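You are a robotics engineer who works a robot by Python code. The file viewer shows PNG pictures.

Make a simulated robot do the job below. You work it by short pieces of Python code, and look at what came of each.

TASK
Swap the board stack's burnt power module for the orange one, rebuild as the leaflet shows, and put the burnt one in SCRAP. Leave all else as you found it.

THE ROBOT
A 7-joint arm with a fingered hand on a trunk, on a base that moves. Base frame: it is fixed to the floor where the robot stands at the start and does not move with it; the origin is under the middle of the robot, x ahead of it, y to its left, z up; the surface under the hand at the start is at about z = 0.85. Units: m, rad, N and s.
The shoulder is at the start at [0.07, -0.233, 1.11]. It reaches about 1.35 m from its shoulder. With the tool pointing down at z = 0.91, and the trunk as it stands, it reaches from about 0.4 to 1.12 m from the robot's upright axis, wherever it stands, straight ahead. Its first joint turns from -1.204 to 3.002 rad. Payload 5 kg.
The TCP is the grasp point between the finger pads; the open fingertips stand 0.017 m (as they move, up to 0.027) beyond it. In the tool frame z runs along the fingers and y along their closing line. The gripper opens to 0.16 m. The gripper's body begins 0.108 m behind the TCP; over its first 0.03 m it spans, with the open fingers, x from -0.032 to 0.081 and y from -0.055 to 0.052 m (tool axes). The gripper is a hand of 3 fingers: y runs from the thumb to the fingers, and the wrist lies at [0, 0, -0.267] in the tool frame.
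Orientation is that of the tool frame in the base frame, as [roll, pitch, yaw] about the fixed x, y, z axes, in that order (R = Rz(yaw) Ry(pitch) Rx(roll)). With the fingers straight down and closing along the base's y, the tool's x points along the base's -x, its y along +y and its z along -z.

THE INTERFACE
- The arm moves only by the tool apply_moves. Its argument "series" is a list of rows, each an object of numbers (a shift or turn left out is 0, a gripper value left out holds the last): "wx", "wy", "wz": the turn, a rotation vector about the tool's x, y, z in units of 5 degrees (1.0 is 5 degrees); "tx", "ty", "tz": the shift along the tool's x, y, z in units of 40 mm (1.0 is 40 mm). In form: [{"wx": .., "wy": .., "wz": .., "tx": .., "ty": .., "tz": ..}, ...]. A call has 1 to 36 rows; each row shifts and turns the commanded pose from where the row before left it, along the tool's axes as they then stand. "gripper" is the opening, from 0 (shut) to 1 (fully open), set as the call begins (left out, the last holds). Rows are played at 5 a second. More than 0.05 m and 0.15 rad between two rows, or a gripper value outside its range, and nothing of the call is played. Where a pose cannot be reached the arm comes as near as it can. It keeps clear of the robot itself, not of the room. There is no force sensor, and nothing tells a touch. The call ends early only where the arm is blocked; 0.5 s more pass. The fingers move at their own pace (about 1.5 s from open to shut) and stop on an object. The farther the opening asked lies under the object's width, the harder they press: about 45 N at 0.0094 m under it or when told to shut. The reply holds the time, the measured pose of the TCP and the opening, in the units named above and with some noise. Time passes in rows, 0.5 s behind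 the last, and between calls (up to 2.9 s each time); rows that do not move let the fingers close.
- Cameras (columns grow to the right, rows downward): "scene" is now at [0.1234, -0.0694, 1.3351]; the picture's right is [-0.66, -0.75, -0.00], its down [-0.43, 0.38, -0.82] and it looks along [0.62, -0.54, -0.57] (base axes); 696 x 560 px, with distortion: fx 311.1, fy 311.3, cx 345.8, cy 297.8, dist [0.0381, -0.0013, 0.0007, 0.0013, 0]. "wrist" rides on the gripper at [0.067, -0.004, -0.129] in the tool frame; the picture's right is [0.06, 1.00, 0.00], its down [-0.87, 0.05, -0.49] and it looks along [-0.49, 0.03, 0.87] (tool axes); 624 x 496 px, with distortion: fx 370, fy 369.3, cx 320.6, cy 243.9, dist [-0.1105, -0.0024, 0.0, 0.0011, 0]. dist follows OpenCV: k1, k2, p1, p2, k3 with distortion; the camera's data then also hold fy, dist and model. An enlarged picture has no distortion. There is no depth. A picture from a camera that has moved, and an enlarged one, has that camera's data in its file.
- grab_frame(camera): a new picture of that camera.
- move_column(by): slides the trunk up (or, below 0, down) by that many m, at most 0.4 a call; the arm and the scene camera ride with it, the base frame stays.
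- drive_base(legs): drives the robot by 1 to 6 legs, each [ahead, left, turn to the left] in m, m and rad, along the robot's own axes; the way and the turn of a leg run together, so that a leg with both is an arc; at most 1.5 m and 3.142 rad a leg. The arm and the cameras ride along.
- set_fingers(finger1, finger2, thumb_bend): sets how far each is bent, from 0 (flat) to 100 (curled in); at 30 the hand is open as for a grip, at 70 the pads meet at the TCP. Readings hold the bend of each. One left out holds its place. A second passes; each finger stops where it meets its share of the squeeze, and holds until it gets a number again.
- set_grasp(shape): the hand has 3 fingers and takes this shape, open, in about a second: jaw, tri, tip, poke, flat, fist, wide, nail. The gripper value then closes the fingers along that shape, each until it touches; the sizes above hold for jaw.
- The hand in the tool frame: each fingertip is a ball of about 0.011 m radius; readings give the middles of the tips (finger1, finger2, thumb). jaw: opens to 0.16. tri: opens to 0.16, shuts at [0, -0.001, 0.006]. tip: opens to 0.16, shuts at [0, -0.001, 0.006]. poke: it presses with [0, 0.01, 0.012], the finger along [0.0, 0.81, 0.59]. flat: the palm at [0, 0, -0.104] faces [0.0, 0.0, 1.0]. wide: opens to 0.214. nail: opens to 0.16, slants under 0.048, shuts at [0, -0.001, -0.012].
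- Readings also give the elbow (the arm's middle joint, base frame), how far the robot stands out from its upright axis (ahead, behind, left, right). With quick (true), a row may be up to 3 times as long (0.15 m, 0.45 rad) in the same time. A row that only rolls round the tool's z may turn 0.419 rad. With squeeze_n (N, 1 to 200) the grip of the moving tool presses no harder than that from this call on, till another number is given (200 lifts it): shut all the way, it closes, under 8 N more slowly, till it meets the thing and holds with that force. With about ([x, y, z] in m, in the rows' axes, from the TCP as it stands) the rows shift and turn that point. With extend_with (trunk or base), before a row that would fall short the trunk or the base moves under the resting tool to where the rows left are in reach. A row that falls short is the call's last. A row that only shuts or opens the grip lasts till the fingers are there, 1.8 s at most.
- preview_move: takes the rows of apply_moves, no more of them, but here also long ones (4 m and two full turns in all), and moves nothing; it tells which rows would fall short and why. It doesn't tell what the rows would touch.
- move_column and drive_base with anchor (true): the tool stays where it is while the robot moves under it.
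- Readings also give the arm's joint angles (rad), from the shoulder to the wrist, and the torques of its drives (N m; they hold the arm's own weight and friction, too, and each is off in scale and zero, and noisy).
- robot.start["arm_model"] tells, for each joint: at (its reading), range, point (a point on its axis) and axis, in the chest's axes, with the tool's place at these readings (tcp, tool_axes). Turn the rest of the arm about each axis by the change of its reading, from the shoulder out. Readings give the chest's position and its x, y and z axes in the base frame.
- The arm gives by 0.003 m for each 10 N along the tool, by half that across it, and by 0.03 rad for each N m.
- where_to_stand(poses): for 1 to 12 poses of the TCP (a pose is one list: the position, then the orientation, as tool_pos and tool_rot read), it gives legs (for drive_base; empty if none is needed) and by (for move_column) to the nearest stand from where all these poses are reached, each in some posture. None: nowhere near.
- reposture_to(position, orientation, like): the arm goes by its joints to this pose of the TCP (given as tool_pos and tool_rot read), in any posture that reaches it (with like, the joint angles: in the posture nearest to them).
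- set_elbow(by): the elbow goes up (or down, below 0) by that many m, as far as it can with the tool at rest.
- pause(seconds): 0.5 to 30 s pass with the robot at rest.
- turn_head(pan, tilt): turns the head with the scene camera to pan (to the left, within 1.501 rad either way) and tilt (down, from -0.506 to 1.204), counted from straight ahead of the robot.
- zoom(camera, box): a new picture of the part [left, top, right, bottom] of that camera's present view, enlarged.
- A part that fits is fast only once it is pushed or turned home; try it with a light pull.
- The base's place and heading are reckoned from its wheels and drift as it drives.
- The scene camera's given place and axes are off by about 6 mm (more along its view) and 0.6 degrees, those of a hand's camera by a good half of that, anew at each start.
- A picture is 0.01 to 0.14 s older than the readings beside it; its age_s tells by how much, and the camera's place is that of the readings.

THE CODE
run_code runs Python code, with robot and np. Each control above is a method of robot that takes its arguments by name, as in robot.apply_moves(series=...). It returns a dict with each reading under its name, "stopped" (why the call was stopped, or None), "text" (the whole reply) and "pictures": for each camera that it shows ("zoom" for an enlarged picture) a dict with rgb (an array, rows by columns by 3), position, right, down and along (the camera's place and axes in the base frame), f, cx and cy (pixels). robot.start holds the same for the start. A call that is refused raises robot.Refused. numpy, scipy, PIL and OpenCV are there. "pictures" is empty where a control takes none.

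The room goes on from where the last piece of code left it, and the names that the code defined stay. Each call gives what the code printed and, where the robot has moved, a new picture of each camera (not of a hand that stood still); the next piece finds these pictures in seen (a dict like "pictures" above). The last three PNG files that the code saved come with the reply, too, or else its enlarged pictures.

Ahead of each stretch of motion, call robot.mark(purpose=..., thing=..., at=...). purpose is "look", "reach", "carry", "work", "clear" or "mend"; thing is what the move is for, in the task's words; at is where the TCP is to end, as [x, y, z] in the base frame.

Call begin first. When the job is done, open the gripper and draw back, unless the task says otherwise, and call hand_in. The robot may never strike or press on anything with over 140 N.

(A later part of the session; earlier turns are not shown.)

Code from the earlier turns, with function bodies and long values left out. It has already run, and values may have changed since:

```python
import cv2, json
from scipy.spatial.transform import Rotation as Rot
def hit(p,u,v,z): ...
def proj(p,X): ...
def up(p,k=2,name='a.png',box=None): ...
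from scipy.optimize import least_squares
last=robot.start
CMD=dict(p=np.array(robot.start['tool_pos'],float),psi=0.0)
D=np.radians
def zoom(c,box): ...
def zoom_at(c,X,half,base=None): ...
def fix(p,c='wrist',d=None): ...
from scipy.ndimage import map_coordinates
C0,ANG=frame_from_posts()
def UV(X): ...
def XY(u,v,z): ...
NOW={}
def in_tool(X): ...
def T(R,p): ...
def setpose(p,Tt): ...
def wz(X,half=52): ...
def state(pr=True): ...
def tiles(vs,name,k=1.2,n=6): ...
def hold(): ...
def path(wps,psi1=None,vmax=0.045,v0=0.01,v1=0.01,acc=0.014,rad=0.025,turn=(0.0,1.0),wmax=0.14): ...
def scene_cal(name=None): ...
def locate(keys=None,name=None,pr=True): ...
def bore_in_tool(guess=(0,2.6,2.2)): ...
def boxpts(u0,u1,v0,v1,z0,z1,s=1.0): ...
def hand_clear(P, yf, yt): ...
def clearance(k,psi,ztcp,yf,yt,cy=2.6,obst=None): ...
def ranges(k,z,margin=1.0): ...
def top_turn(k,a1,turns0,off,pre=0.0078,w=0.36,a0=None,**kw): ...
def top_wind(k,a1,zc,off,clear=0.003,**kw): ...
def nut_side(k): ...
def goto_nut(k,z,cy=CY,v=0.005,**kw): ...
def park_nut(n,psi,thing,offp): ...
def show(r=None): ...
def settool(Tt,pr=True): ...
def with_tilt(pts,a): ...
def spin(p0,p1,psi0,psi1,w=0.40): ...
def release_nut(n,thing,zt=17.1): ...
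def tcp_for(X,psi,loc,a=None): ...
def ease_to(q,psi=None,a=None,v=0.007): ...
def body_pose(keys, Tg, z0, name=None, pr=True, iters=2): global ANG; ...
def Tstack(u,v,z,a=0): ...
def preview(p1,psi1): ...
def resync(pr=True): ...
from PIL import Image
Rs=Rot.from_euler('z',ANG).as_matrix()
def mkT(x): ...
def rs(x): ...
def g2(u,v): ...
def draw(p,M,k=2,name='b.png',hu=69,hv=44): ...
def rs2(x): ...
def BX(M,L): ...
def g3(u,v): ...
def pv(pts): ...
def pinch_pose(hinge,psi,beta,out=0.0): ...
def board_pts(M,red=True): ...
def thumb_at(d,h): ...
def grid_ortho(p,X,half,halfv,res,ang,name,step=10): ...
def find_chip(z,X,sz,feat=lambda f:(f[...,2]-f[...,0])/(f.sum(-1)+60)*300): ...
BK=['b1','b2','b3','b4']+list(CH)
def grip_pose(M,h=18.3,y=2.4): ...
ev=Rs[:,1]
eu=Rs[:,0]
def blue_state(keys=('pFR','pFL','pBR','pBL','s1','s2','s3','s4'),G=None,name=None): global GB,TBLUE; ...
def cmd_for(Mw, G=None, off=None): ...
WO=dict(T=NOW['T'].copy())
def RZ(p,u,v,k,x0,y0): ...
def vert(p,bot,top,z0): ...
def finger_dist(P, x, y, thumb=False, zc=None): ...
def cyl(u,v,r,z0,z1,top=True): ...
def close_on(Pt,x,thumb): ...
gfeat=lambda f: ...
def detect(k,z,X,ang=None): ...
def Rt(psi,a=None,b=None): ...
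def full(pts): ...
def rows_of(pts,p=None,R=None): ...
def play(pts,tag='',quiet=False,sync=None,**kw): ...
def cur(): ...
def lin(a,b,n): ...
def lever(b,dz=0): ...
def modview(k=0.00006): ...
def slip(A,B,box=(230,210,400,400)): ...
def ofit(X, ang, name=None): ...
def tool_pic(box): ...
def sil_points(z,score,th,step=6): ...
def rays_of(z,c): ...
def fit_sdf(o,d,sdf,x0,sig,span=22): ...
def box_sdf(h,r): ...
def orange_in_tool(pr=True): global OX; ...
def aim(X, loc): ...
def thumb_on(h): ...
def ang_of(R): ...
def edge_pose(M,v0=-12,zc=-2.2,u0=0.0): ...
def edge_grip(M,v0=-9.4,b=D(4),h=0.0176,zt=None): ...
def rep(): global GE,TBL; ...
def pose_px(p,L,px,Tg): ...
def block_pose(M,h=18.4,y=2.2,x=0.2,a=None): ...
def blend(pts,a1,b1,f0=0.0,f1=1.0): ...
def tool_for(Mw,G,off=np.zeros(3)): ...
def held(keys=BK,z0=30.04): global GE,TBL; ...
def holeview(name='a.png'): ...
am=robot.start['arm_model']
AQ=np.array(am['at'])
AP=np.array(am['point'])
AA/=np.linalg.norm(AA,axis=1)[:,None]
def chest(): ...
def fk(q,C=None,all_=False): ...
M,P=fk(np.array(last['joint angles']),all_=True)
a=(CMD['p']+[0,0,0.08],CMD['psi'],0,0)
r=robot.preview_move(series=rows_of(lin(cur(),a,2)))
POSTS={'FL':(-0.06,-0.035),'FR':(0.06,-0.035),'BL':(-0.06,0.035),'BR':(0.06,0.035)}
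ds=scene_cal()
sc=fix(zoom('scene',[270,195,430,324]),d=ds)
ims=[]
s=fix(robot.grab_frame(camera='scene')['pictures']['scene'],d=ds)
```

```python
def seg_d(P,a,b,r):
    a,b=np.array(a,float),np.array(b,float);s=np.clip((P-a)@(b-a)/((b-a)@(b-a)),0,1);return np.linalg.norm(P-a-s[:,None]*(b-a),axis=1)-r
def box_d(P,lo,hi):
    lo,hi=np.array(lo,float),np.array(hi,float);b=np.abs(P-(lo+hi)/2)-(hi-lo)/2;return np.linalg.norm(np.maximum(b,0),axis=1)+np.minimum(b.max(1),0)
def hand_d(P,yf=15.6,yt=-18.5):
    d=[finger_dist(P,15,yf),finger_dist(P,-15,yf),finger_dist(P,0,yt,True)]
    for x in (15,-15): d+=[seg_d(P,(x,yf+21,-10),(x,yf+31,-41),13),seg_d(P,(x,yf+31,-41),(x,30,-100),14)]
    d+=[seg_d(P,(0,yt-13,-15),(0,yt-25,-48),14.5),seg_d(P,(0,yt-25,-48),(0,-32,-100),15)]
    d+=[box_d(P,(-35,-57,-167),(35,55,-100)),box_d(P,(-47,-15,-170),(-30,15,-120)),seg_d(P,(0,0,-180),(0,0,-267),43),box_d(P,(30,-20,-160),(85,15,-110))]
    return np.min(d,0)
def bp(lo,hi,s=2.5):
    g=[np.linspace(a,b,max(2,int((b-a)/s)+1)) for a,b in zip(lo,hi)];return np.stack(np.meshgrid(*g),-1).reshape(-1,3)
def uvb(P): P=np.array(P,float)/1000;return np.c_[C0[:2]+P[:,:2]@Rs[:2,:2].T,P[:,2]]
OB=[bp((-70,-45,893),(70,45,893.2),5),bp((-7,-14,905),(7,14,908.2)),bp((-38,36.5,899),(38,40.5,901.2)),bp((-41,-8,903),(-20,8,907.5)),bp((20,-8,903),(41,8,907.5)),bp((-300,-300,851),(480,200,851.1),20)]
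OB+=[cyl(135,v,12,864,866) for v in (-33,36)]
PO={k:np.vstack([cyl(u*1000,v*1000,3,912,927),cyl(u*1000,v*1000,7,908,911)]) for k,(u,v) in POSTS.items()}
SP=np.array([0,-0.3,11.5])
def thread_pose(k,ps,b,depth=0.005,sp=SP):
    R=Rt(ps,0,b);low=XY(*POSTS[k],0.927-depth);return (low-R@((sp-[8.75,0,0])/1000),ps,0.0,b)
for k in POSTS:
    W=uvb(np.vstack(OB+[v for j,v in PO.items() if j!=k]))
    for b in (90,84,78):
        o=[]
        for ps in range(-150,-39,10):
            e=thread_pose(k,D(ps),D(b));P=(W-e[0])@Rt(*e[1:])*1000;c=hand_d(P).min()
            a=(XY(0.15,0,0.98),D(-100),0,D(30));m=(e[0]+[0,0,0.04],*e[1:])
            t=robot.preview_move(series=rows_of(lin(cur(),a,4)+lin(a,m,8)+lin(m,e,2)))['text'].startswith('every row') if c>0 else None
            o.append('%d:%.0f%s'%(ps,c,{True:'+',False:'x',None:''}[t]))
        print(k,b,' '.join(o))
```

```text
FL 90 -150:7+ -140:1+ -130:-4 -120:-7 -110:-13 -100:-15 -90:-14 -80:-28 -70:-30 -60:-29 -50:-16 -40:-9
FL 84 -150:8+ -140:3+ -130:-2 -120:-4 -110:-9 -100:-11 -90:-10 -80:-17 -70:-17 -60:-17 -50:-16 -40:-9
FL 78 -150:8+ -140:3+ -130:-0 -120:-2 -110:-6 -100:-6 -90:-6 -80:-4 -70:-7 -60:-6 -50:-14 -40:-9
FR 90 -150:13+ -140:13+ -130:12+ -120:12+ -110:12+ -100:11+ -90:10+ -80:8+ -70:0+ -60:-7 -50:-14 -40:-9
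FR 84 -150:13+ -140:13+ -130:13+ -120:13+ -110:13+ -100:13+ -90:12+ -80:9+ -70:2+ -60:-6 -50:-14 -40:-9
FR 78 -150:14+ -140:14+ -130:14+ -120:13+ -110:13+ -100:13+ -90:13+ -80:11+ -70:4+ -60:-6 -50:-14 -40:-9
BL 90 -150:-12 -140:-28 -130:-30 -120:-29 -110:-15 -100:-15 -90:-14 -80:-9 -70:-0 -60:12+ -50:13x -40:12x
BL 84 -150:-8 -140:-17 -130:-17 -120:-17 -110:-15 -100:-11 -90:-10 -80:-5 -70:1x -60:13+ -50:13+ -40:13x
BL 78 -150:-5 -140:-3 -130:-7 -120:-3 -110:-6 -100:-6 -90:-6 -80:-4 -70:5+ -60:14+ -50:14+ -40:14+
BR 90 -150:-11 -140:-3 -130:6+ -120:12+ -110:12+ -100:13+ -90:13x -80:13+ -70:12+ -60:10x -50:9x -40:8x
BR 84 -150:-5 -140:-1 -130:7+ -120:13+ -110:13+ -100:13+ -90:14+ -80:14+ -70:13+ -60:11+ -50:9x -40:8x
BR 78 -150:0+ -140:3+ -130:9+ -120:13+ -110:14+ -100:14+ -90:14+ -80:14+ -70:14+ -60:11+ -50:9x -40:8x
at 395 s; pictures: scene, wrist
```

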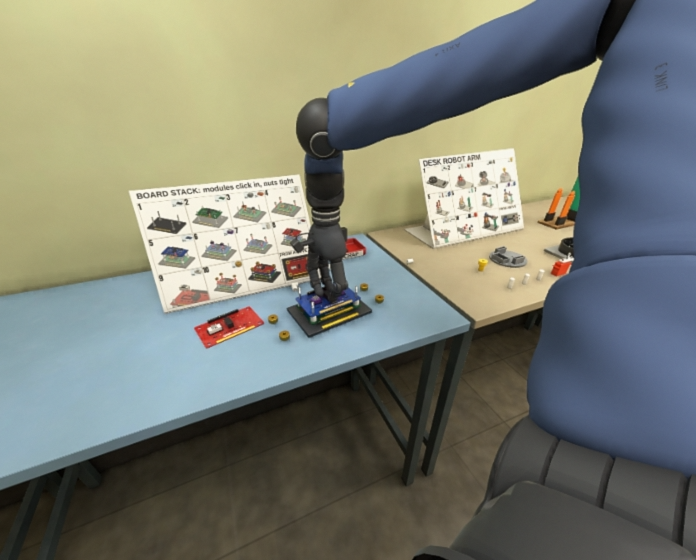

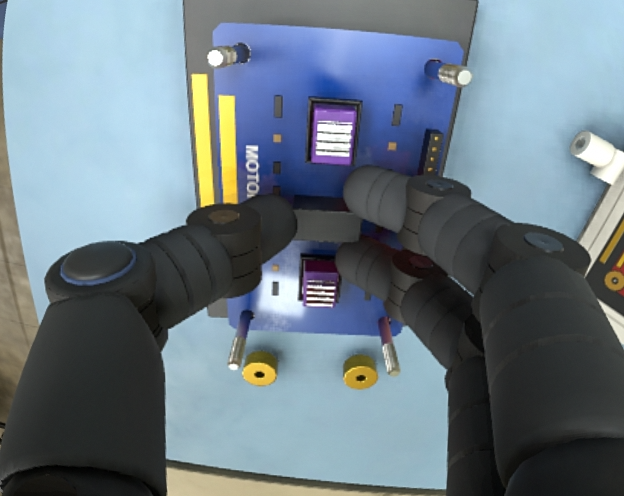

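```python
def sp_edges(c,a,o,R=0.007,L=0.0175,rb=0.00335):
    d=c-o;dp=d-(d@a)*a;dist=np.linalg.norm(dp);dp/=dist;n1=np.cross(a,dp);sg=R/dist;P=[];Tn=[]
    for s in (1,-1):
        m=s*n1*np.sqrt(1-sg*sg)-dp*sg
        for t in np.linspace(-0.42,0.42,14): P.append(c+m*R+a*t*L);Tn.append(a)
    for s in (1,-1):
        f=c+s*a*L/2;face=(o-f)@(s*a)/np.linalg.norm(o-f)
        for th in np.linspace(0,2*np.pi,40,endpoint=False):
            r=n1*np.cos(th)+dp*np.sin(th);tn=-n1*np.sin(th)+dp*np.cos(th)
            if face>0.12 or np.sin(th)<-0.25: P.append(f+r*R);Tn.append(tn)
            if face>0.2: P.append(f+r*rb);Tn.append(tn)
    return np.array(P),np.array(Tn)
def occl(z,P,Tt):
    # True where the hand hides P
    if Tt is None: return np.zeros(len(P),bool)
    t=np.array(last['fingertips'])*1000;o=np.array(z['position']);I=np.linalg.inv(Tt);out=np.zeros(len(P),bool)
    u=(o-P);u/=np.linalg.norm(u,axis=1)[:,None]
    for s in np.arange(0,0.07,0.002):
        Q=((P+u*s)@I[:3,:3].T+I[:3,3])*1000
        out|=np.minimum(np.minimum(finger_dist(Q,15,t[0,1]),finger_dist(Q,-15,t[1,1])),finger_dist(Q,0,t[2,1],True))<0.7
    return out
def fit_spacer(pics,c,a,Tt=None,sig=(0.004,0.004,0.004),sa=0.3,name='a.png',stages=(1.6,0.8,0.4,0.25),flat=False):
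    c0,a0=np.array(c,float),np.array(a,float)/np.linalg.norm(a);e1=np.cross(a0,[0,0,1.]) if abs(a0[2])<0.9 else np.cross(a0,[1.,0,0]);e1/=np.linalg.norm(e1);e2=np.cross(a0,e1)
    def mk(x): v=a0+x[3]*e1+x[4]*e2;return c0+x[:3],v/np.linalg.norm(v)
    x=np.zeros(5);pr=np.array([*sig,sa,0.002 if flat else sa])
    for rng in stages:
        obs=[];c,a=mk(x)
        for z in pics:
            o=np.array(z['position']);k=z['f']/np.linalg.norm(c-o)/1000;P,Tn=sp_edges(c,a,o);ok=~occl(z,P,Tt);P,Tn=P[ok],Tn[ok]
            if len(P)==0: continue
            p=proj(z,P);t=proj(z,P+Tn*1e-4)-p;t/=np.linalg.norm(t,axis=1)[:,None];n=np.c_[-t[:,1],t[:,0]]
            im=cv2.GaussianBlur(z['rgb'].astype(np.float32),(0,0),max(0.9,rng*k/8));s=np.arange(-max(2.5,rng*k),max(2.5,rng*k)+.01,0.25)
            X=p[:,None]+n[:,None]*s[None,:,None];v=np.stack([map_coordinates(im[...,j],[X[...,1],X[...,0]],order=3,mode='nearest') for j in range(3)],-1)
            gm=np.linalg.norm(np.gradient(v,axis=1),axis=2);j=gm.argmax(1);w=np.sqrt(np.clip(gm.max(1)/np.median(gm.max(1)),0,1))*((j>0)&(j<len(s)-1))
            obs.append((z,P-c,a,p+n*s[j][:,None],n,w/max(0.7,rng*k/5)))
        def res(y):
            c2,a2=mk(y);out=[]
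            for z,Pl,a1,q,n,w in obs:
                Q=c2+Pl+np.cross(np.cross(a1,a2),Pl);out.append(((proj(z,Q)-q)*n).sum(1)*w)
            return np.concatenate(out+[y/pr*3])
        f=least_squares(res,x,x_scale=np.array([1e-3]*3+[0.1]*2),loss='cauchy');x=f.x
    c,a=mk(x);vs=[]
    for z,_,_,q,n,w in obs:
        o=np.array(z['position']);P,_=sp_edges(c,a,o);p=proj(z,P);m=proj(z,c)[0];h=0.02*z['f']/np.linalg.norm(c-o);k=240/h
        im=cv2.warpAffine(z['rgb'],np.array([[k,0,240-k*m[0]],[0,k,240-k*m[1]]]),(480,480),flags=cv2.INTER_CUBIC)
        for e,oc in zip((p-m)*k+240,occl(z,P,Tt)): cv2.circle(im,(int(e[0]*16),int(e[1]*16)),18,(0,0,255) if oc else (255,0,0),-1,cv2.LINE_AA,4)
        vs.append(im)
    if name: tiles(vs,name,1.0,3)
    print('  spacer uvz',UV(c).round(2),'axis',(Rs.T@a).round(3),'inliers %.2f'%np.mean(np.abs(f.fun[:-5])<1.5))
    return c,a
def sz(X,half=30): return fix(zoom_at('scene',X,max(half,58)),d=ds)
SPC={}
SPC[4]=fit_spacer([WO['s4'],sz(XY(0.35,0.087,0.858))],XY(0.350,0.087,0.858),eu*np.cos(D(14))-ev*np.sin(D(14)),flat=True,stages=(3,2,1,0.5))
SPC[3]=fit_spacer([WO['s3']],XY(0.1145,0.191,0.858),ev,flat=True,sig=(0.004,0.004,0.001),name='b.png')
```

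```text
spacer uvz [348.61  87.14 857.8 ] axis [ 0.972 -0.237  0.   ] inliers 0.86
  spacer uvz [114.47 191.54 857.58] axis [ 0.007  1.    -0.   ] inliers 1.00
at 395 s; pictures: a.png, b.png
```

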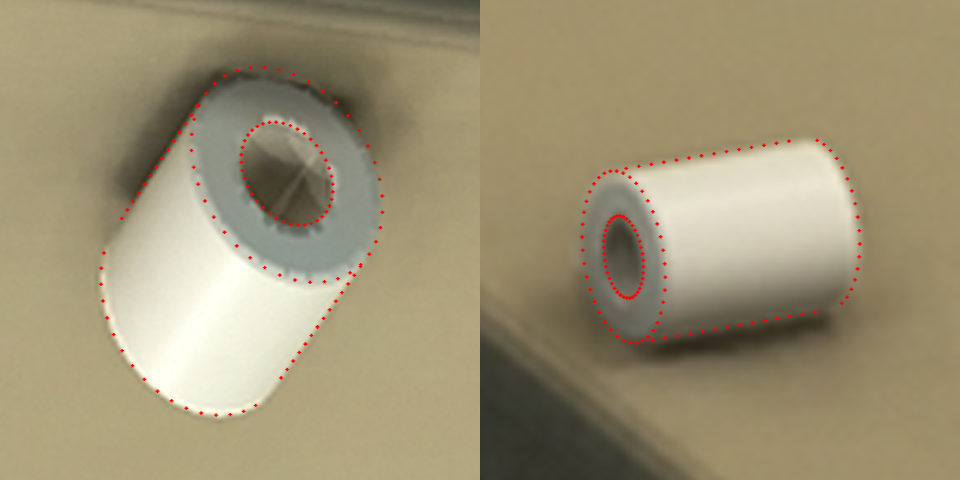

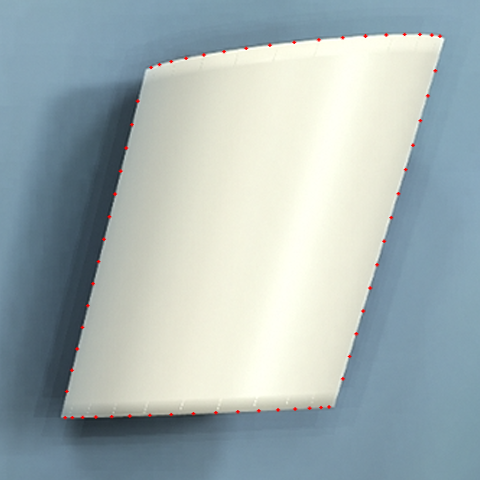

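```python
robot.mark(purpose='clear',thing='blue board',at=[float(x) for x in CMD['p']+[0,0,0.03]])
p0=CMD['p'].copy();ps=CMD['psi'];p1=p0+ev*0.001
play([(p0+ev*0.0004,ps),(p1,ps),(p1+[0,0,0.001],ps),(p1+[0,0,0.006],ps),(p1+[0,0,0.02],ps)],'blue: let go',sync=False,gripper=0.030/0.16,squeeze_n=30)
state();locate(['pFR','pFL','pBR','pBL','s1','s2','s3','s4']);TBL=body_pose(BK,T(Rs,XY(0,0,0.8932)),30.04)
def sp_grip(c,a,psi_near,h=0.0,y=1.0):
    ps=np.arctan2(a[1],a[0]);ps+=np.pi*np.round((psi_near-ps)/np.pi)
    R=Rt(ps,D(-1.0),0);return (c-R@np.array([0,y/1000,0.0116+h]),ps,D(-1.0),0.0)
g=sp_grip(*SPC[4],D(-110));print(g,pv(lin(cur(),(g[0]+[0,0,0.1],*g[1:]),8)+[g]))
Image.fromarray(NOW['w']['rgb']).save('a.png')
```

```text
t 397.4 cmd [ 0.638  -0.449   0.9317] -98.5 w 0.0308 tips [[14.8, 25.8, 6.3], [-14.8, 25.0, 5.7], [-0.4, -27.3, 5.0]] j [-0.499, 2.243, 0.497, 2.049, -1.182, 0.447, 2.621]
  TCP [ 0.6391 -0.4494  0.9325] off [ 1.2 -0.3  0.8  1.7  0.3  0.7]
  feats pFR pFL pBL s2 s3 (0 dropped) max 0.04 shift [-0.5149  0.988   0.1889 -0.5714 -0.6606 -0.7297] {'r': [-0.6, -0.8, 0.2], 'b': [-0.3, -0.3, 1.7], 'g': [0.1, -0.2, 2.7]}
  TCP [ 0.6386 -0.4484  0.9327] off [ 0.6  0.7  1.   1.1 -0.4 -0. ]
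  board b2 b3 c0 c1 c2 c5 c6 c7 c10 c20 c21 c22 | uvz [ -0.09   0.79 893.19] rot deg [ 0.14  0.05 -0.02] sd [0.04 0.03 0.11] [0.25 0.14 0.05] | in tool [-0.77  2.33 39.52]
(array([ 0.6727, -0.8066,  0.8694]), np.float64(-1.962005667148717), np.float64(-0.017453292519943295), 0.0) every row is in reach
at 397 s; pictures: scene, wrist, a.png
```

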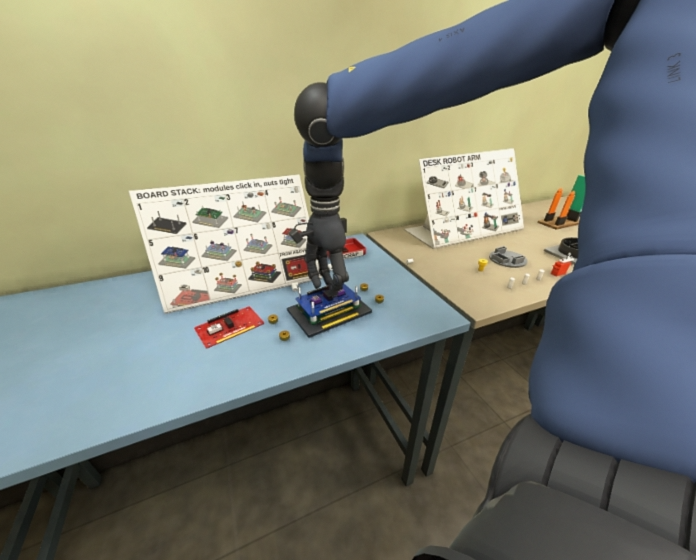

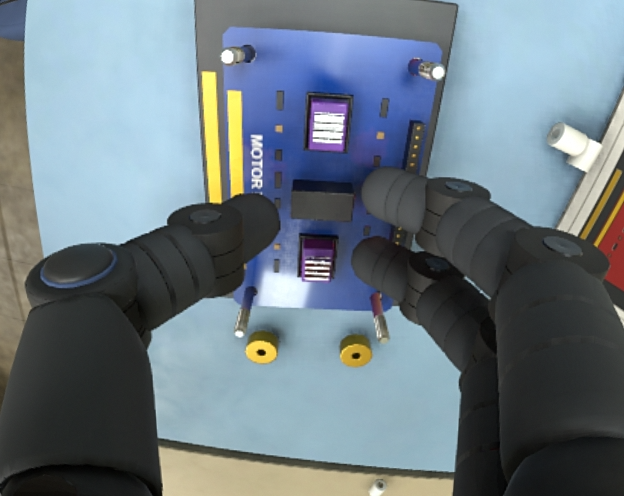

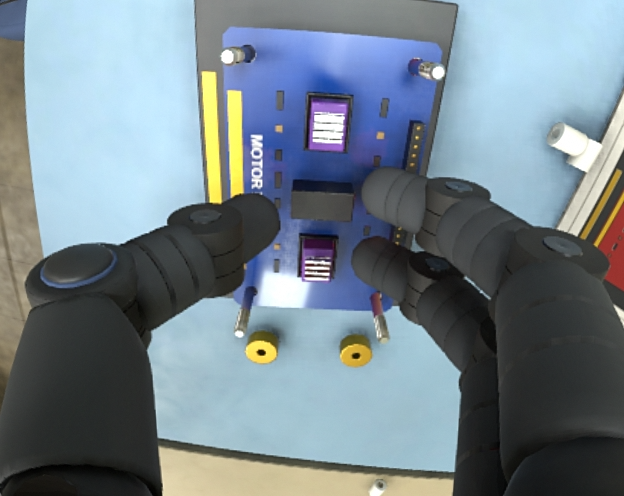

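```python
zz=[wz(XY(-0.028,0.148,0.858),52),sz(XY(-0.028,0.148,0.858))];WO['s12b']=zz
SPC[2]=fit_spacer(zz,XY(-0.0315,0.1405,0.8578),ev*0.97+eu*0.22,flat=True,sig=(0.004,0.004,0.001),name='b.png')
SPC[1]=fit_spacer(zz,XY(-0.0235,0.156,0.8578),eu*0.98-ev*0.18,flat=True,sig=(0.004,0.004,0.001),name='c.png')
robot.mark(purpose='reach',thing='spacer',at=[float(x) for x in g[0]])
p0=CMD['p'].copy();hv=g[0]+[0,0,0.02]
pts=blend(path([np.append(p0[:2],0.962),np.append(hv[:2],0.955),hv],g[1],vmax=0.045,v0=0.012,v1=0.004,rad=[0.014,0.05],turn=(0.1,0.8)),g[2],0.0)
play(pts,'to S4',gripper=0.024/0.16)
state()
def spfit(k,name='a.png',flat=True,sig=(0.004,0.004,0.002),scene=False,**kw):
    c,a=SPC[k];SPC[k]=fit_spacer([wz(c,52)]+([sz(c)] if scene else []),c,a,NOW['T'],sig=sig,flat=flat,name=name,**kw)
    c,a=SPC[k];a=NOW['R'].T@a;print('  in tool',in_tool(c).round(2),'axis',(a*np.sign(a[0])).round(3))
spfit(4,stages=(3,1.6,0.8,0.4,0.25))
```

```text
spacer uvz [-30.69 140.77 856.59] axis [0.265 0.964 0.   ] inliers 0.92
  spacer uvz [-23.76 155.31 857.15] axis [ 0.969 -0.247  0.   ] inliers 0.95
t 400.2 cmd [ 0.6727 -0.8066  0.8894] -112.4 w 0.0238 tips [[15.3, 21.4, 6.4], [-15.0, 22.3, 5.9], [0.2, -23.5, 5.2]] j [-0.483, 2.161, 0.086, 1.464, -1.131, 0.543, 2.166]
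  TCP [ 0.6738 -0.8051  0.8905] off [ 1.1  1.5  1.1 -2.1 -1.  -2.1]
  spacer uvz [349.91  88.86 856.55] axis [ 0.973 -0.229  0.   ] inliers 0.95
  in tool [-2.63  2.1  34.  ] axis [ 1.    -0.011 -0.002]
at 400 s; pictures: scene, wrist, b.png, c.png, a.png
```

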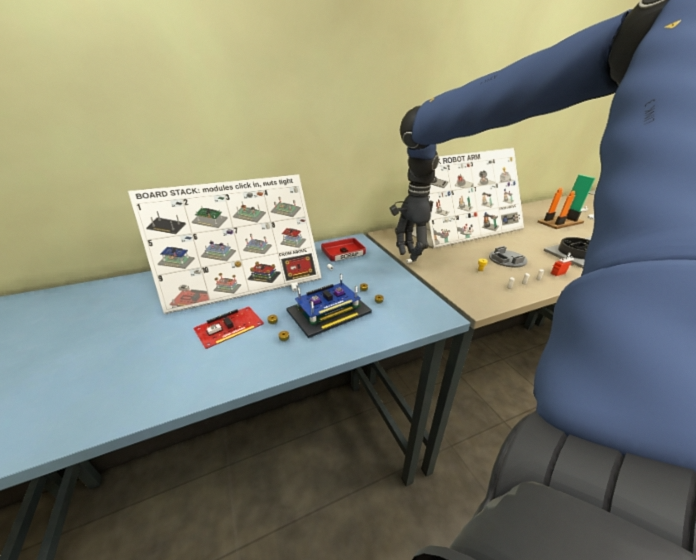

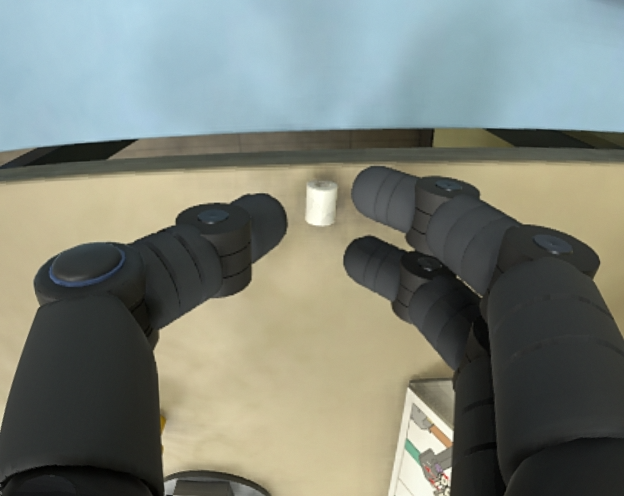

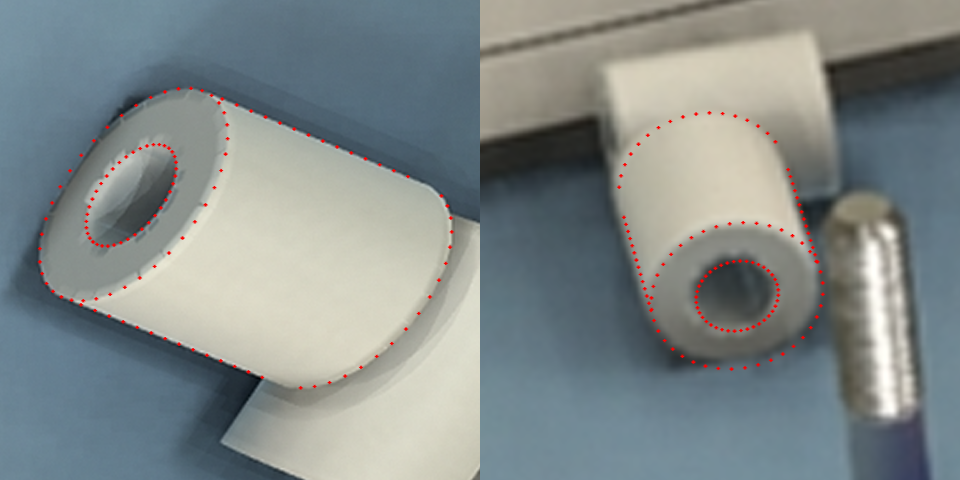

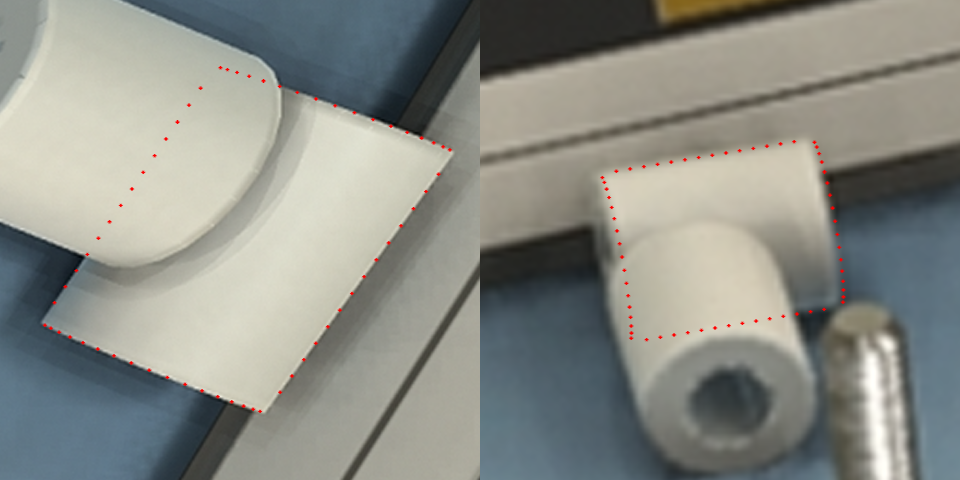

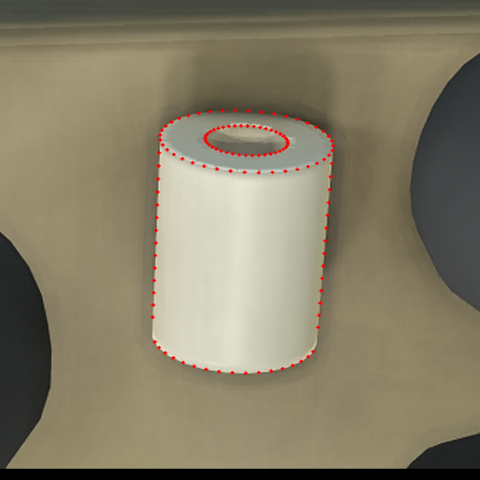

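```python
def on_ray(c,z):
    o=setpose(NOW['w'],NOW['T'])['position'];return o+(c-o)*(z-o[2])/(c[2]-o[2])
c=on_ray(SPC[4][0],0.8575)
q=aim(c,(0,1.0,11.6+1.5))
play(ease_to(q,CMD['psi']+0.011,v=0.008),'S4 down')
state();spfit(4,scene=True)
```

```text
t 401.3 cmd [ 0.6732 -0.8093  0.8695] -111.8 w 0.0238 tips [[15.3, 21.4, 6.4], [-15.0, 22.3, 5.9], [0.2, -23.5, 5.2]] j [-0.513, 2.149, 0.089, 1.459, -1.108, 0.532, 2.152]
  TCP [ 0.673  -0.8099  0.8701] off [-0.2 -0.6  0.6  1.   1.5  3.2]
  spacer uvz [349.72  88.04 856.74] axis [ 0.973 -0.231  0.   ] inliers 0.85
  in tool [ 2.03  0.64 13.35] axis [1.    0.008 0.001]
at 401 s; pictures: scene, wrist, a.png
```

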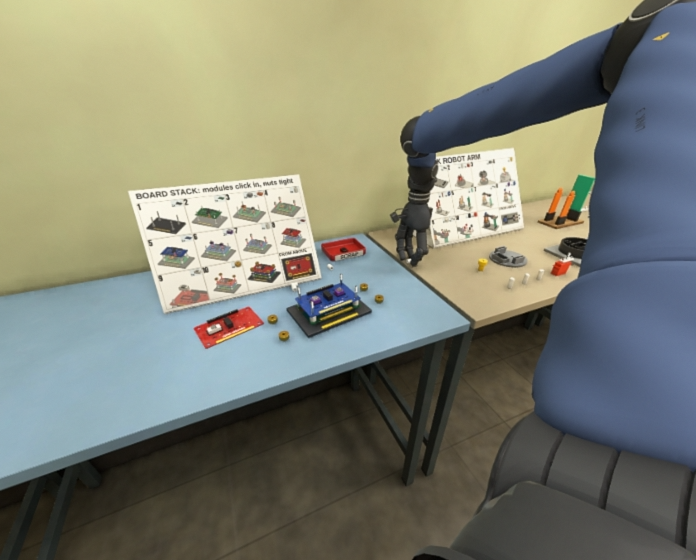

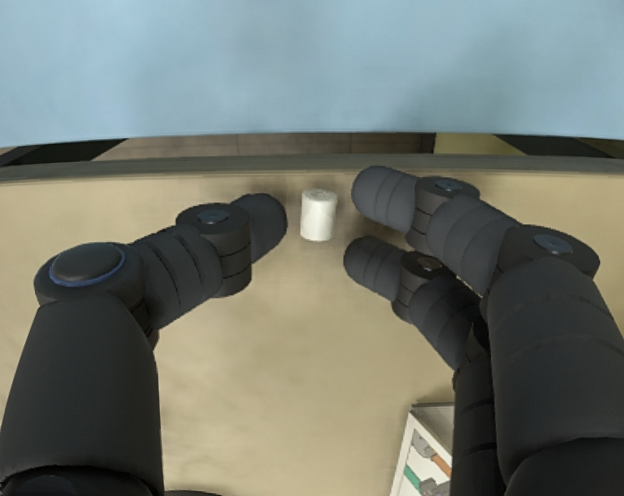

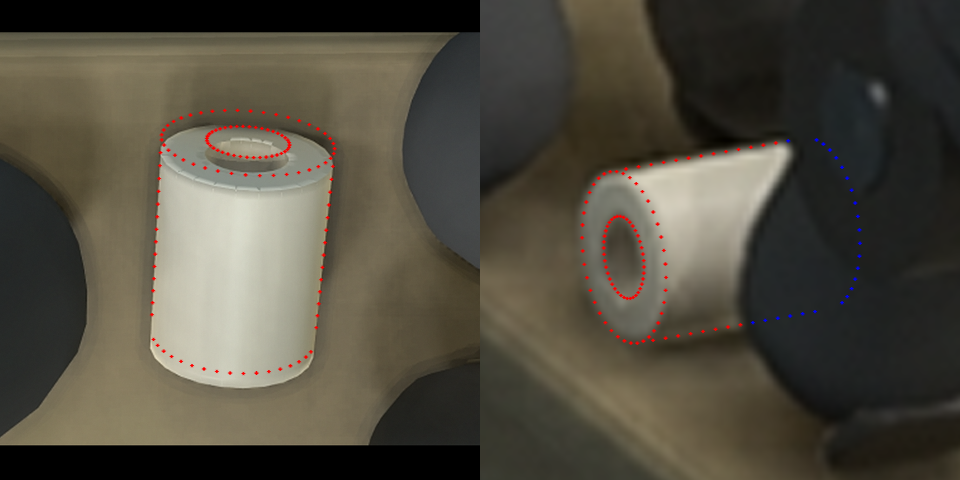

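```python
spfit(4,stages=(2,1.2,0.6,0.3,0.25))
it=in_tool(SPC[4][0])
q=CMD['p']+NOW['R']@np.array([np.clip(it[0],-1,1)*0.0005,0,0.0027])
play([(q,CMD['psi'])],'S4 touch',sync=False,quiet=True)
state();spfit(4)
play(hold()*3,'S4 close',gripper=0.0,squeeze_n=2)
state();spfit(4,flat=False,name='b.png',stages=(2,1.2,0.6,0.3,0.25))
```

```text
spacer uvz [350.78  87.8  857.13] axis [ 0.973 -0.23   0.   ] inliers 0.95
  in tool [ 0.94  0.65 12.96] axis [1.    0.007 0.001]
  TCP [ 0.6729 -0.8093  0.8689] off [-0.5 -0.4  2.1  1.1  2.8  3.5]
  spacer uvz [350.31  87.91 856.73] axis [ 0.973 -0.23   0.   ] inliers 0.94
  in tool [ 0.87  1.01 12.14] axis [1.    0.007 0.   ]
t 403.3 cmd [ 0.6734 -0.8089  0.8668] -111.8 w 0.0066 tips [[14.4, 11.5, 6.3], [-15.1, 13.6, 5.8], [0.4, -16.5, 4.9]] j [-0.52, 2.15, 0.091, 1.456, -1.107, 0.534, 2.15]
  TCP [ 0.6733 -0.8092  0.8688] off [-0.1 -0.3  2.   1.5  3.2  3.3]
  spacer uvz [350.98  87.42 856.71] axis [ 0.994 -0.107  0.002] inliers 0.91
  in tool [-0.14  0.36 12.08] axis [ 0.993 -0.118  0.001]
at 403 s; pictures: scene, wrist, a.png, b.png
```

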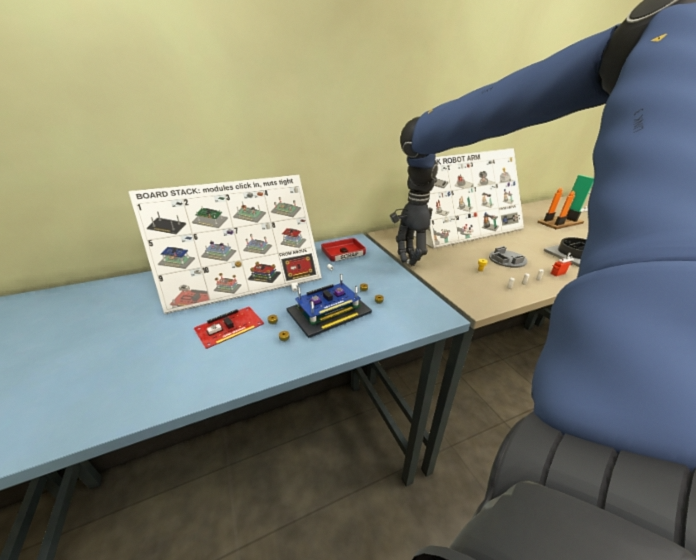

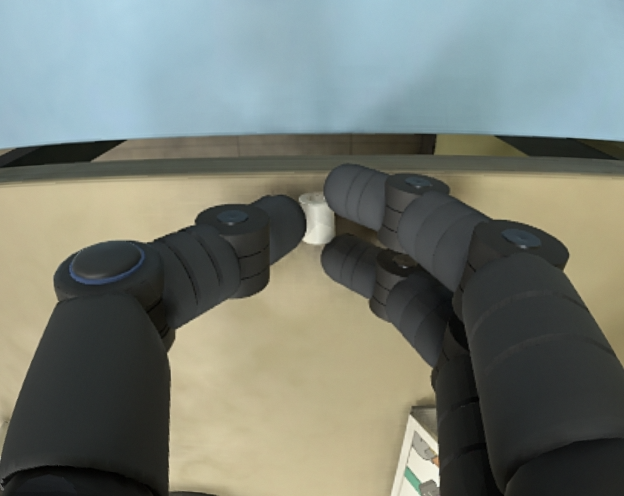

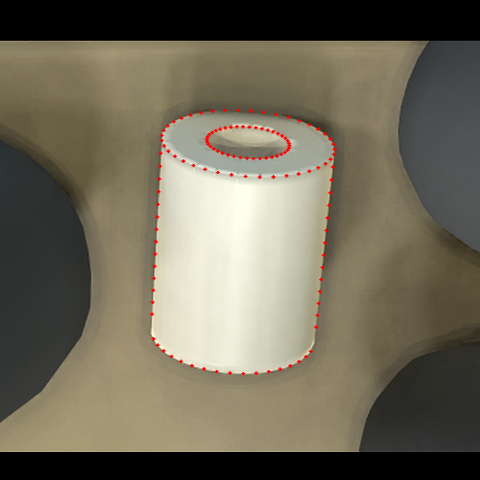

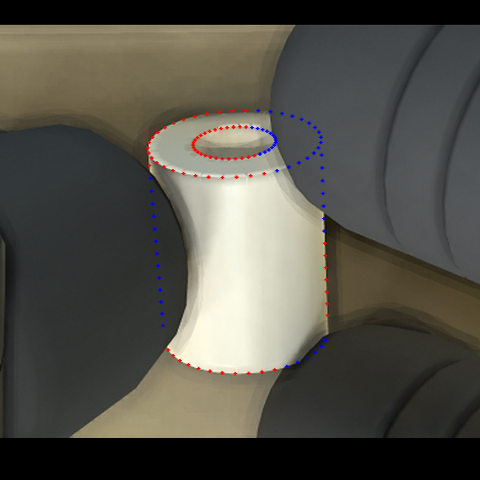

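```python
def sp_in_tool(k):
    c,a=SPC[k];a=NOW['R'].T@a;return in_tool(c),a*np.sign(a[0])
GS=sp_in_tool(4)
robot.mark(purpose='carry',thing='spacer',at=[float(x) for x in XY(0.07,-0.035,0.932)])
p0=CMD['p'].copy()
play([(p0+[0,0,d],CMD['psi']) for d in (0.003,0.008,0.014)],'S4 lift',sync=False)
def sp_held(k,name='a.png',stages=(2,1.2,0.6,0.3,0.25),st=True):
    global GS
    if st: state()
    SPC[k]=(NOW['p']+NOW['R']@GS[0]/1000,NOW['R']@GS[1]);spfit(k,name,flat=False,sig=(0.003,)*3,stages=stages);GS=sp_in_tool(k)
sp_held(4)
```

```text
t 404.4 cmd [ 0.6734 -0.8089  0.8808] -111.8 w 0.0001 tips [[14.3, 8.3, 6.1], [-15.3, 10.1, 6.4], [0.0, -12.7, 5.4]] j [-0.503, 2.157, 0.089, 1.454, -1.119, 0.543, 2.147]
  TCP [ 0.6745 -0.8093  0.8801] off [ 1.2 -0.4 -0.7  1.1  1.4  2.7]
  spacer uvz [350.85  88.78 867.41] axis [-0.997  0.008  0.082] inliers 0.74
  in tool [-0.07  0.4  12.67] axis [ 0.973 -0.214 -0.085]
at 404 s; pictures: scene, wrist, a.png
```

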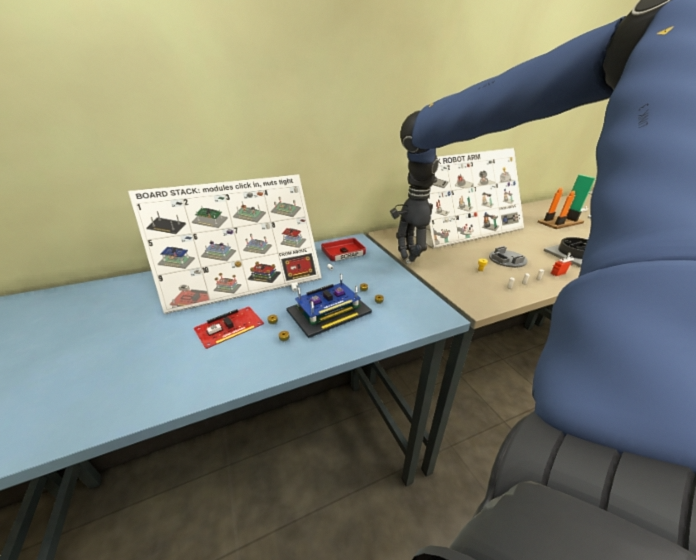

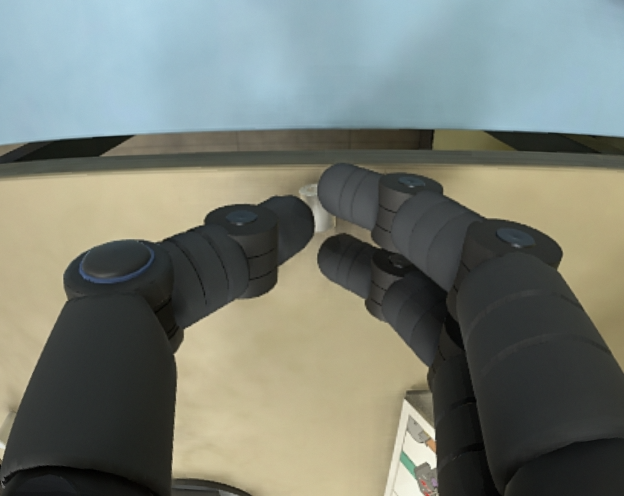

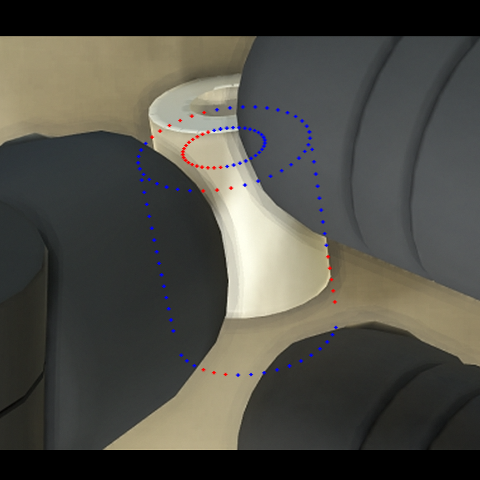

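```python
robot.mark(purpose='mend',thing='spacer',at=[float(x) for x in SPC[4][0]+[0,0.025,0.012]])
p0=CMD['p'].copy();Rn=Rt(CMD['psi'])
play([(p0+[0,0,0.004],CMD['psi']),(p0+[0,0,0.009]+Rn[:,0]*0.003+Rn[:,1]*0.006,CMD['psi']),(p0+[0,0,0.011]+Rn[:,0]*0.010+Rn[:,1]*0.018,CMD['psi']),(p0+[0,0,0.011]+Rn[:,0]*0.016+Rn[:,1]*0.026,CMD['psi'])],'S4: up',sync=False,gripper=0.07/0.16,squeeze_n=30)
state();SPC[4]=(XY(0.351,0.0874,0.8572),eu*0.996-ev*0.08);spfit(4,stages=(3,2,1.2,0.6,0.3,0.25))
print(last['fingertips'])
```

```text
t 405.7 cmd [ 0.7034 -0.8036  0.8922] -111.8 w 0.0692 tips [[15.1, 44.8, 6.1], [-14.4, 44.8, 6.5], [-0.2, -47.0, 5.5]] j [-0.571, 2.203, 0.131, 1.395, -1.112, 0.588, 2.149]
  TCP [ 0.704  -0.8036  0.8924] off [0.6 0.  0.2 1.6 2.9 3.3]
  spacer uvz [351.06  89.1  857.52] axis [ 1.    -0.029 -0.   ] inliers 0.95
  in tool [-16.34 -24.84  34.54] axis [ 0.981 -0.194 -0.002]
[[0.0151, 0.0448, 0.0061], [-0.0144, 0.0448, 0.0065], [-0.0002, -0.047, 0.0055]]
at 406 s; pictures: scene, wrist, a.png
```

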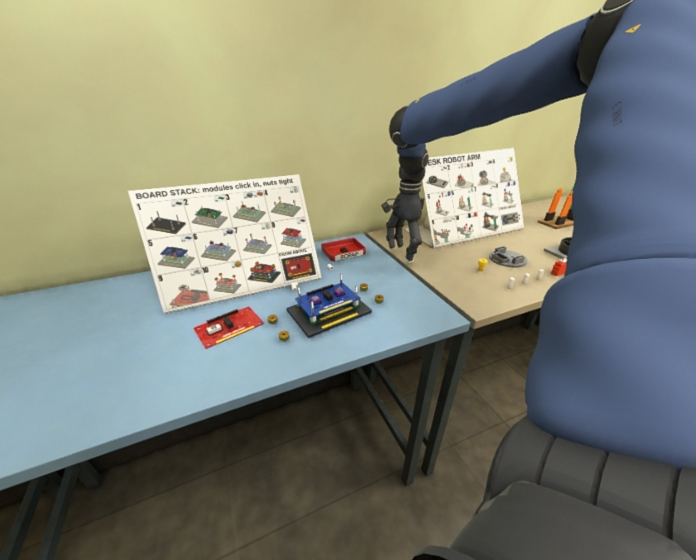

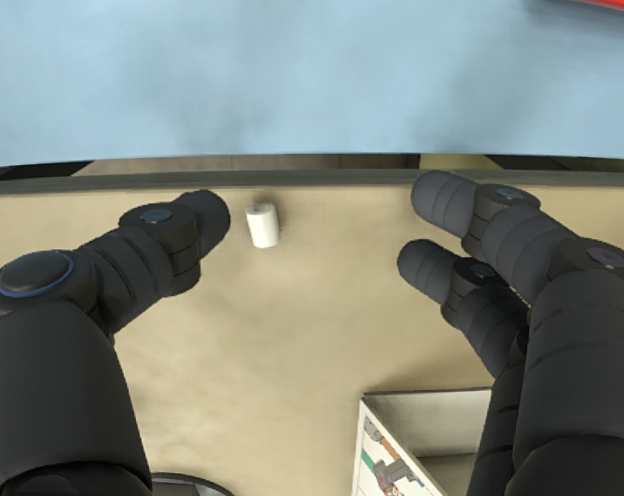

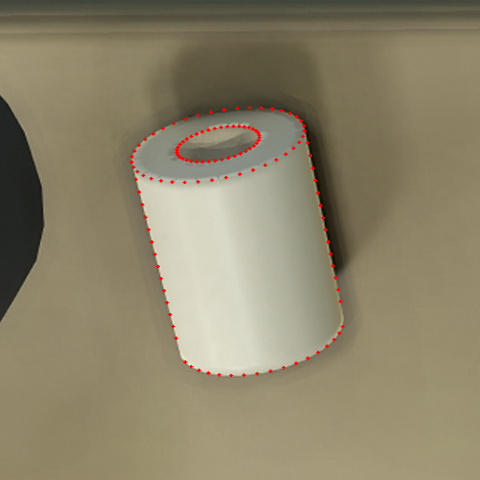

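```python
TH=np.array([0.0,-0.0468,0.0053])
c,a=SPC[4];a=a*np.sign(a@eu);ZT4=0.8506
start=np.append((c-a*(0.00875+0.0115+0.003))[:2],ZT4+0.0132)
q=start-Rt(CMD['psi'])@TH
print(q-CMD['p'])
pts=path([q+[0,0,0.02]-a*0.002,q-a*0.002+[0,0,0.002],q],vmax=0.015,v0=0.008,v1=0.002,acc=0.008,rad=[0.008,0.002])
play(pts,'S4: thumb behind')
state()
def tipview(k,name='a.png',tip=None,r=0.0115):
    tip=TH if tip is None else tip
    X=NOW['p']+NOW['R']@tip;c,a=SPC[k];vs=[]
    for z in (wz((X+c)/2,70),sz((X+c)/2)):
        o=np.array(z['position']);d=(X-o)/np.linalg.norm(X-o);e1=np.cross(d,[0,0,1.]);e1/=np.linalg.norm(e1);e2=np.cross(d,e1)
        P=np.vstack([[X+r*(e1*np.cos(t)+e2*np.sin(t)) for t in np.linspace(0,6.28,50)],sp_edges(c,a,o)[0]])
        p=proj(z,P);m=proj(z,(X+c)/2)[0];k_=320/(0.03*z['f']/np.linalg.norm(c-o))
        im=cv2.warpAffine(z['rgb'],np.array([[k_,0,320-k_*m[0]],[0,k_,320-k_*m[1]]]),(640,640),flags=cv2.INTER_CUBIC)
        for e in (p-m)*k_+320: cv2.circle(im,(int(e[0]*16),int(e[1]*16)),18,(255,0,0),-1,cv2.LINE_AA,4)
        vs.append(im)
    tiles(vs,name,1.0,2);print('  tip uvz',UV(X).round(1),'spacer',UV(c).round(1))
tipview(4)
```

```text
[ 0.0195 -0.0006 -0.0223]
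t 406.9 cmd [ 0.7229 -0.8043  0.8699] -111.8 w 0.0693 tips [[15.1, 44.8, 6.1], [-14.4, 44.8, 6.5], [-0.2, -47.0, 5.5]] j [-0.646, 2.213, 0.162, 1.354, -1.077, 0.593, 2.161]
  TCP [ 0.7234 -0.8036  0.8708] off [0.5 0.7 0.9 1.  2.8 3.1]
  tip uvz [327.2  90.1 864.8] spacer [351.1  89.1 857.5]
at 407 s; pictures: scene, wrist, a.png
```

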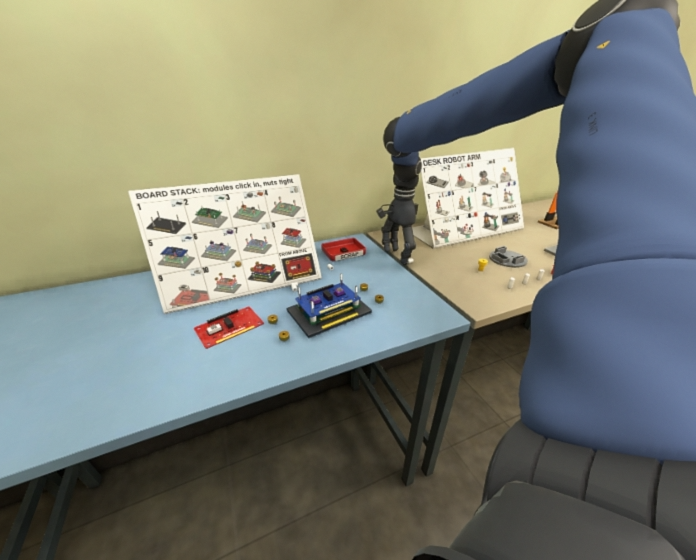

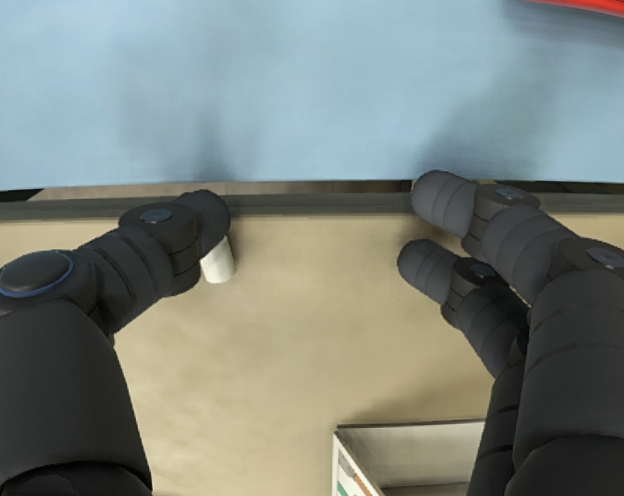

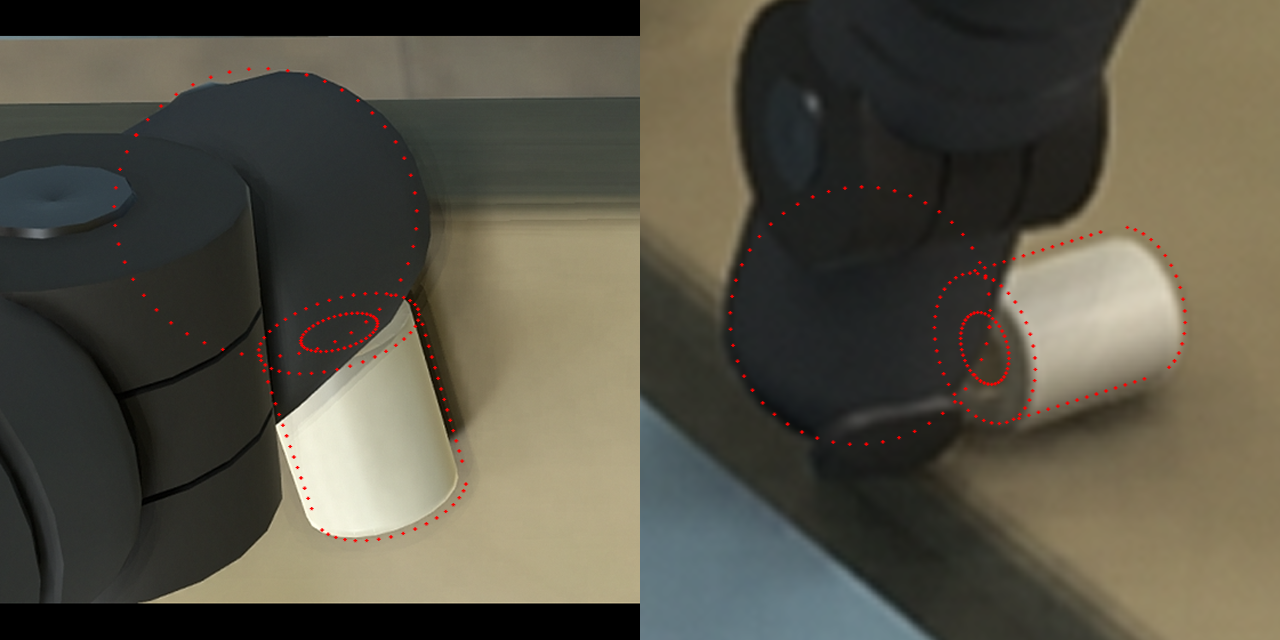

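```python
TH=np.array([0.0,-0.0458,0.0053])
def arc(th,Rb=11.5):
    # ball centre (forward of first contact, height) in mm for tipping angle th
    L=17.5+Rb;r=np.interp(th,[0,D(30),D(60)],[13.0,12.0,11.5]);b=np.interp(th,[0,D(8),D(25),D(50)],[0,1.3,2.0,2.5])
    return 1.5+L-L*np.cos(th)+r*np.sin(th)+b,L*np.sin(th)+r*np.cos(th)
lat=np.array([-a[1],a[0],0])
base=CMD['p']-lat*0.0019+a*0.0034-[0,0,0.0142]   # command for ball at first contact, height 0
def at(s,h): return (base+a*s/1000+[0,0,h/1000],CMD['psi'])
pts=[at(-2.6,13.2),at(-1,12.9),at(0.5,12.9),at(1.8,13.1)]+[at(*arc(D(t))) for t in (2,5,9,14,19,25)]
robot.mark(purpose='mend',thing='spacer',at=[float(x) for x in at(*arc(D(62)))[0]])
play(pts,'S4: tip 1',sync=False)
state();tipview(4)
```

```text
t 409.1 cmd [ 0.7184 -0.8184  0.879 ] -111.8 w 0.0695 tips [[15.1, 44.8, 6.1], [-14.4, 44.8, 6.5], [-0.2, -47.0, 5.5]] j [-0.635, 2.213, 0.147, 1.33, -1.086, 0.611, 2.131]
  TCP [ 0.7201 -0.8171  0.8788] off [ 1.7  1.3 -0.2  1.2  1.3  2.6]
  tip uvz [341.3  89.9 872.8] spacer [351.1  89.1 857.5]
at 409 s; pictures: scene, wrist, a.png
```

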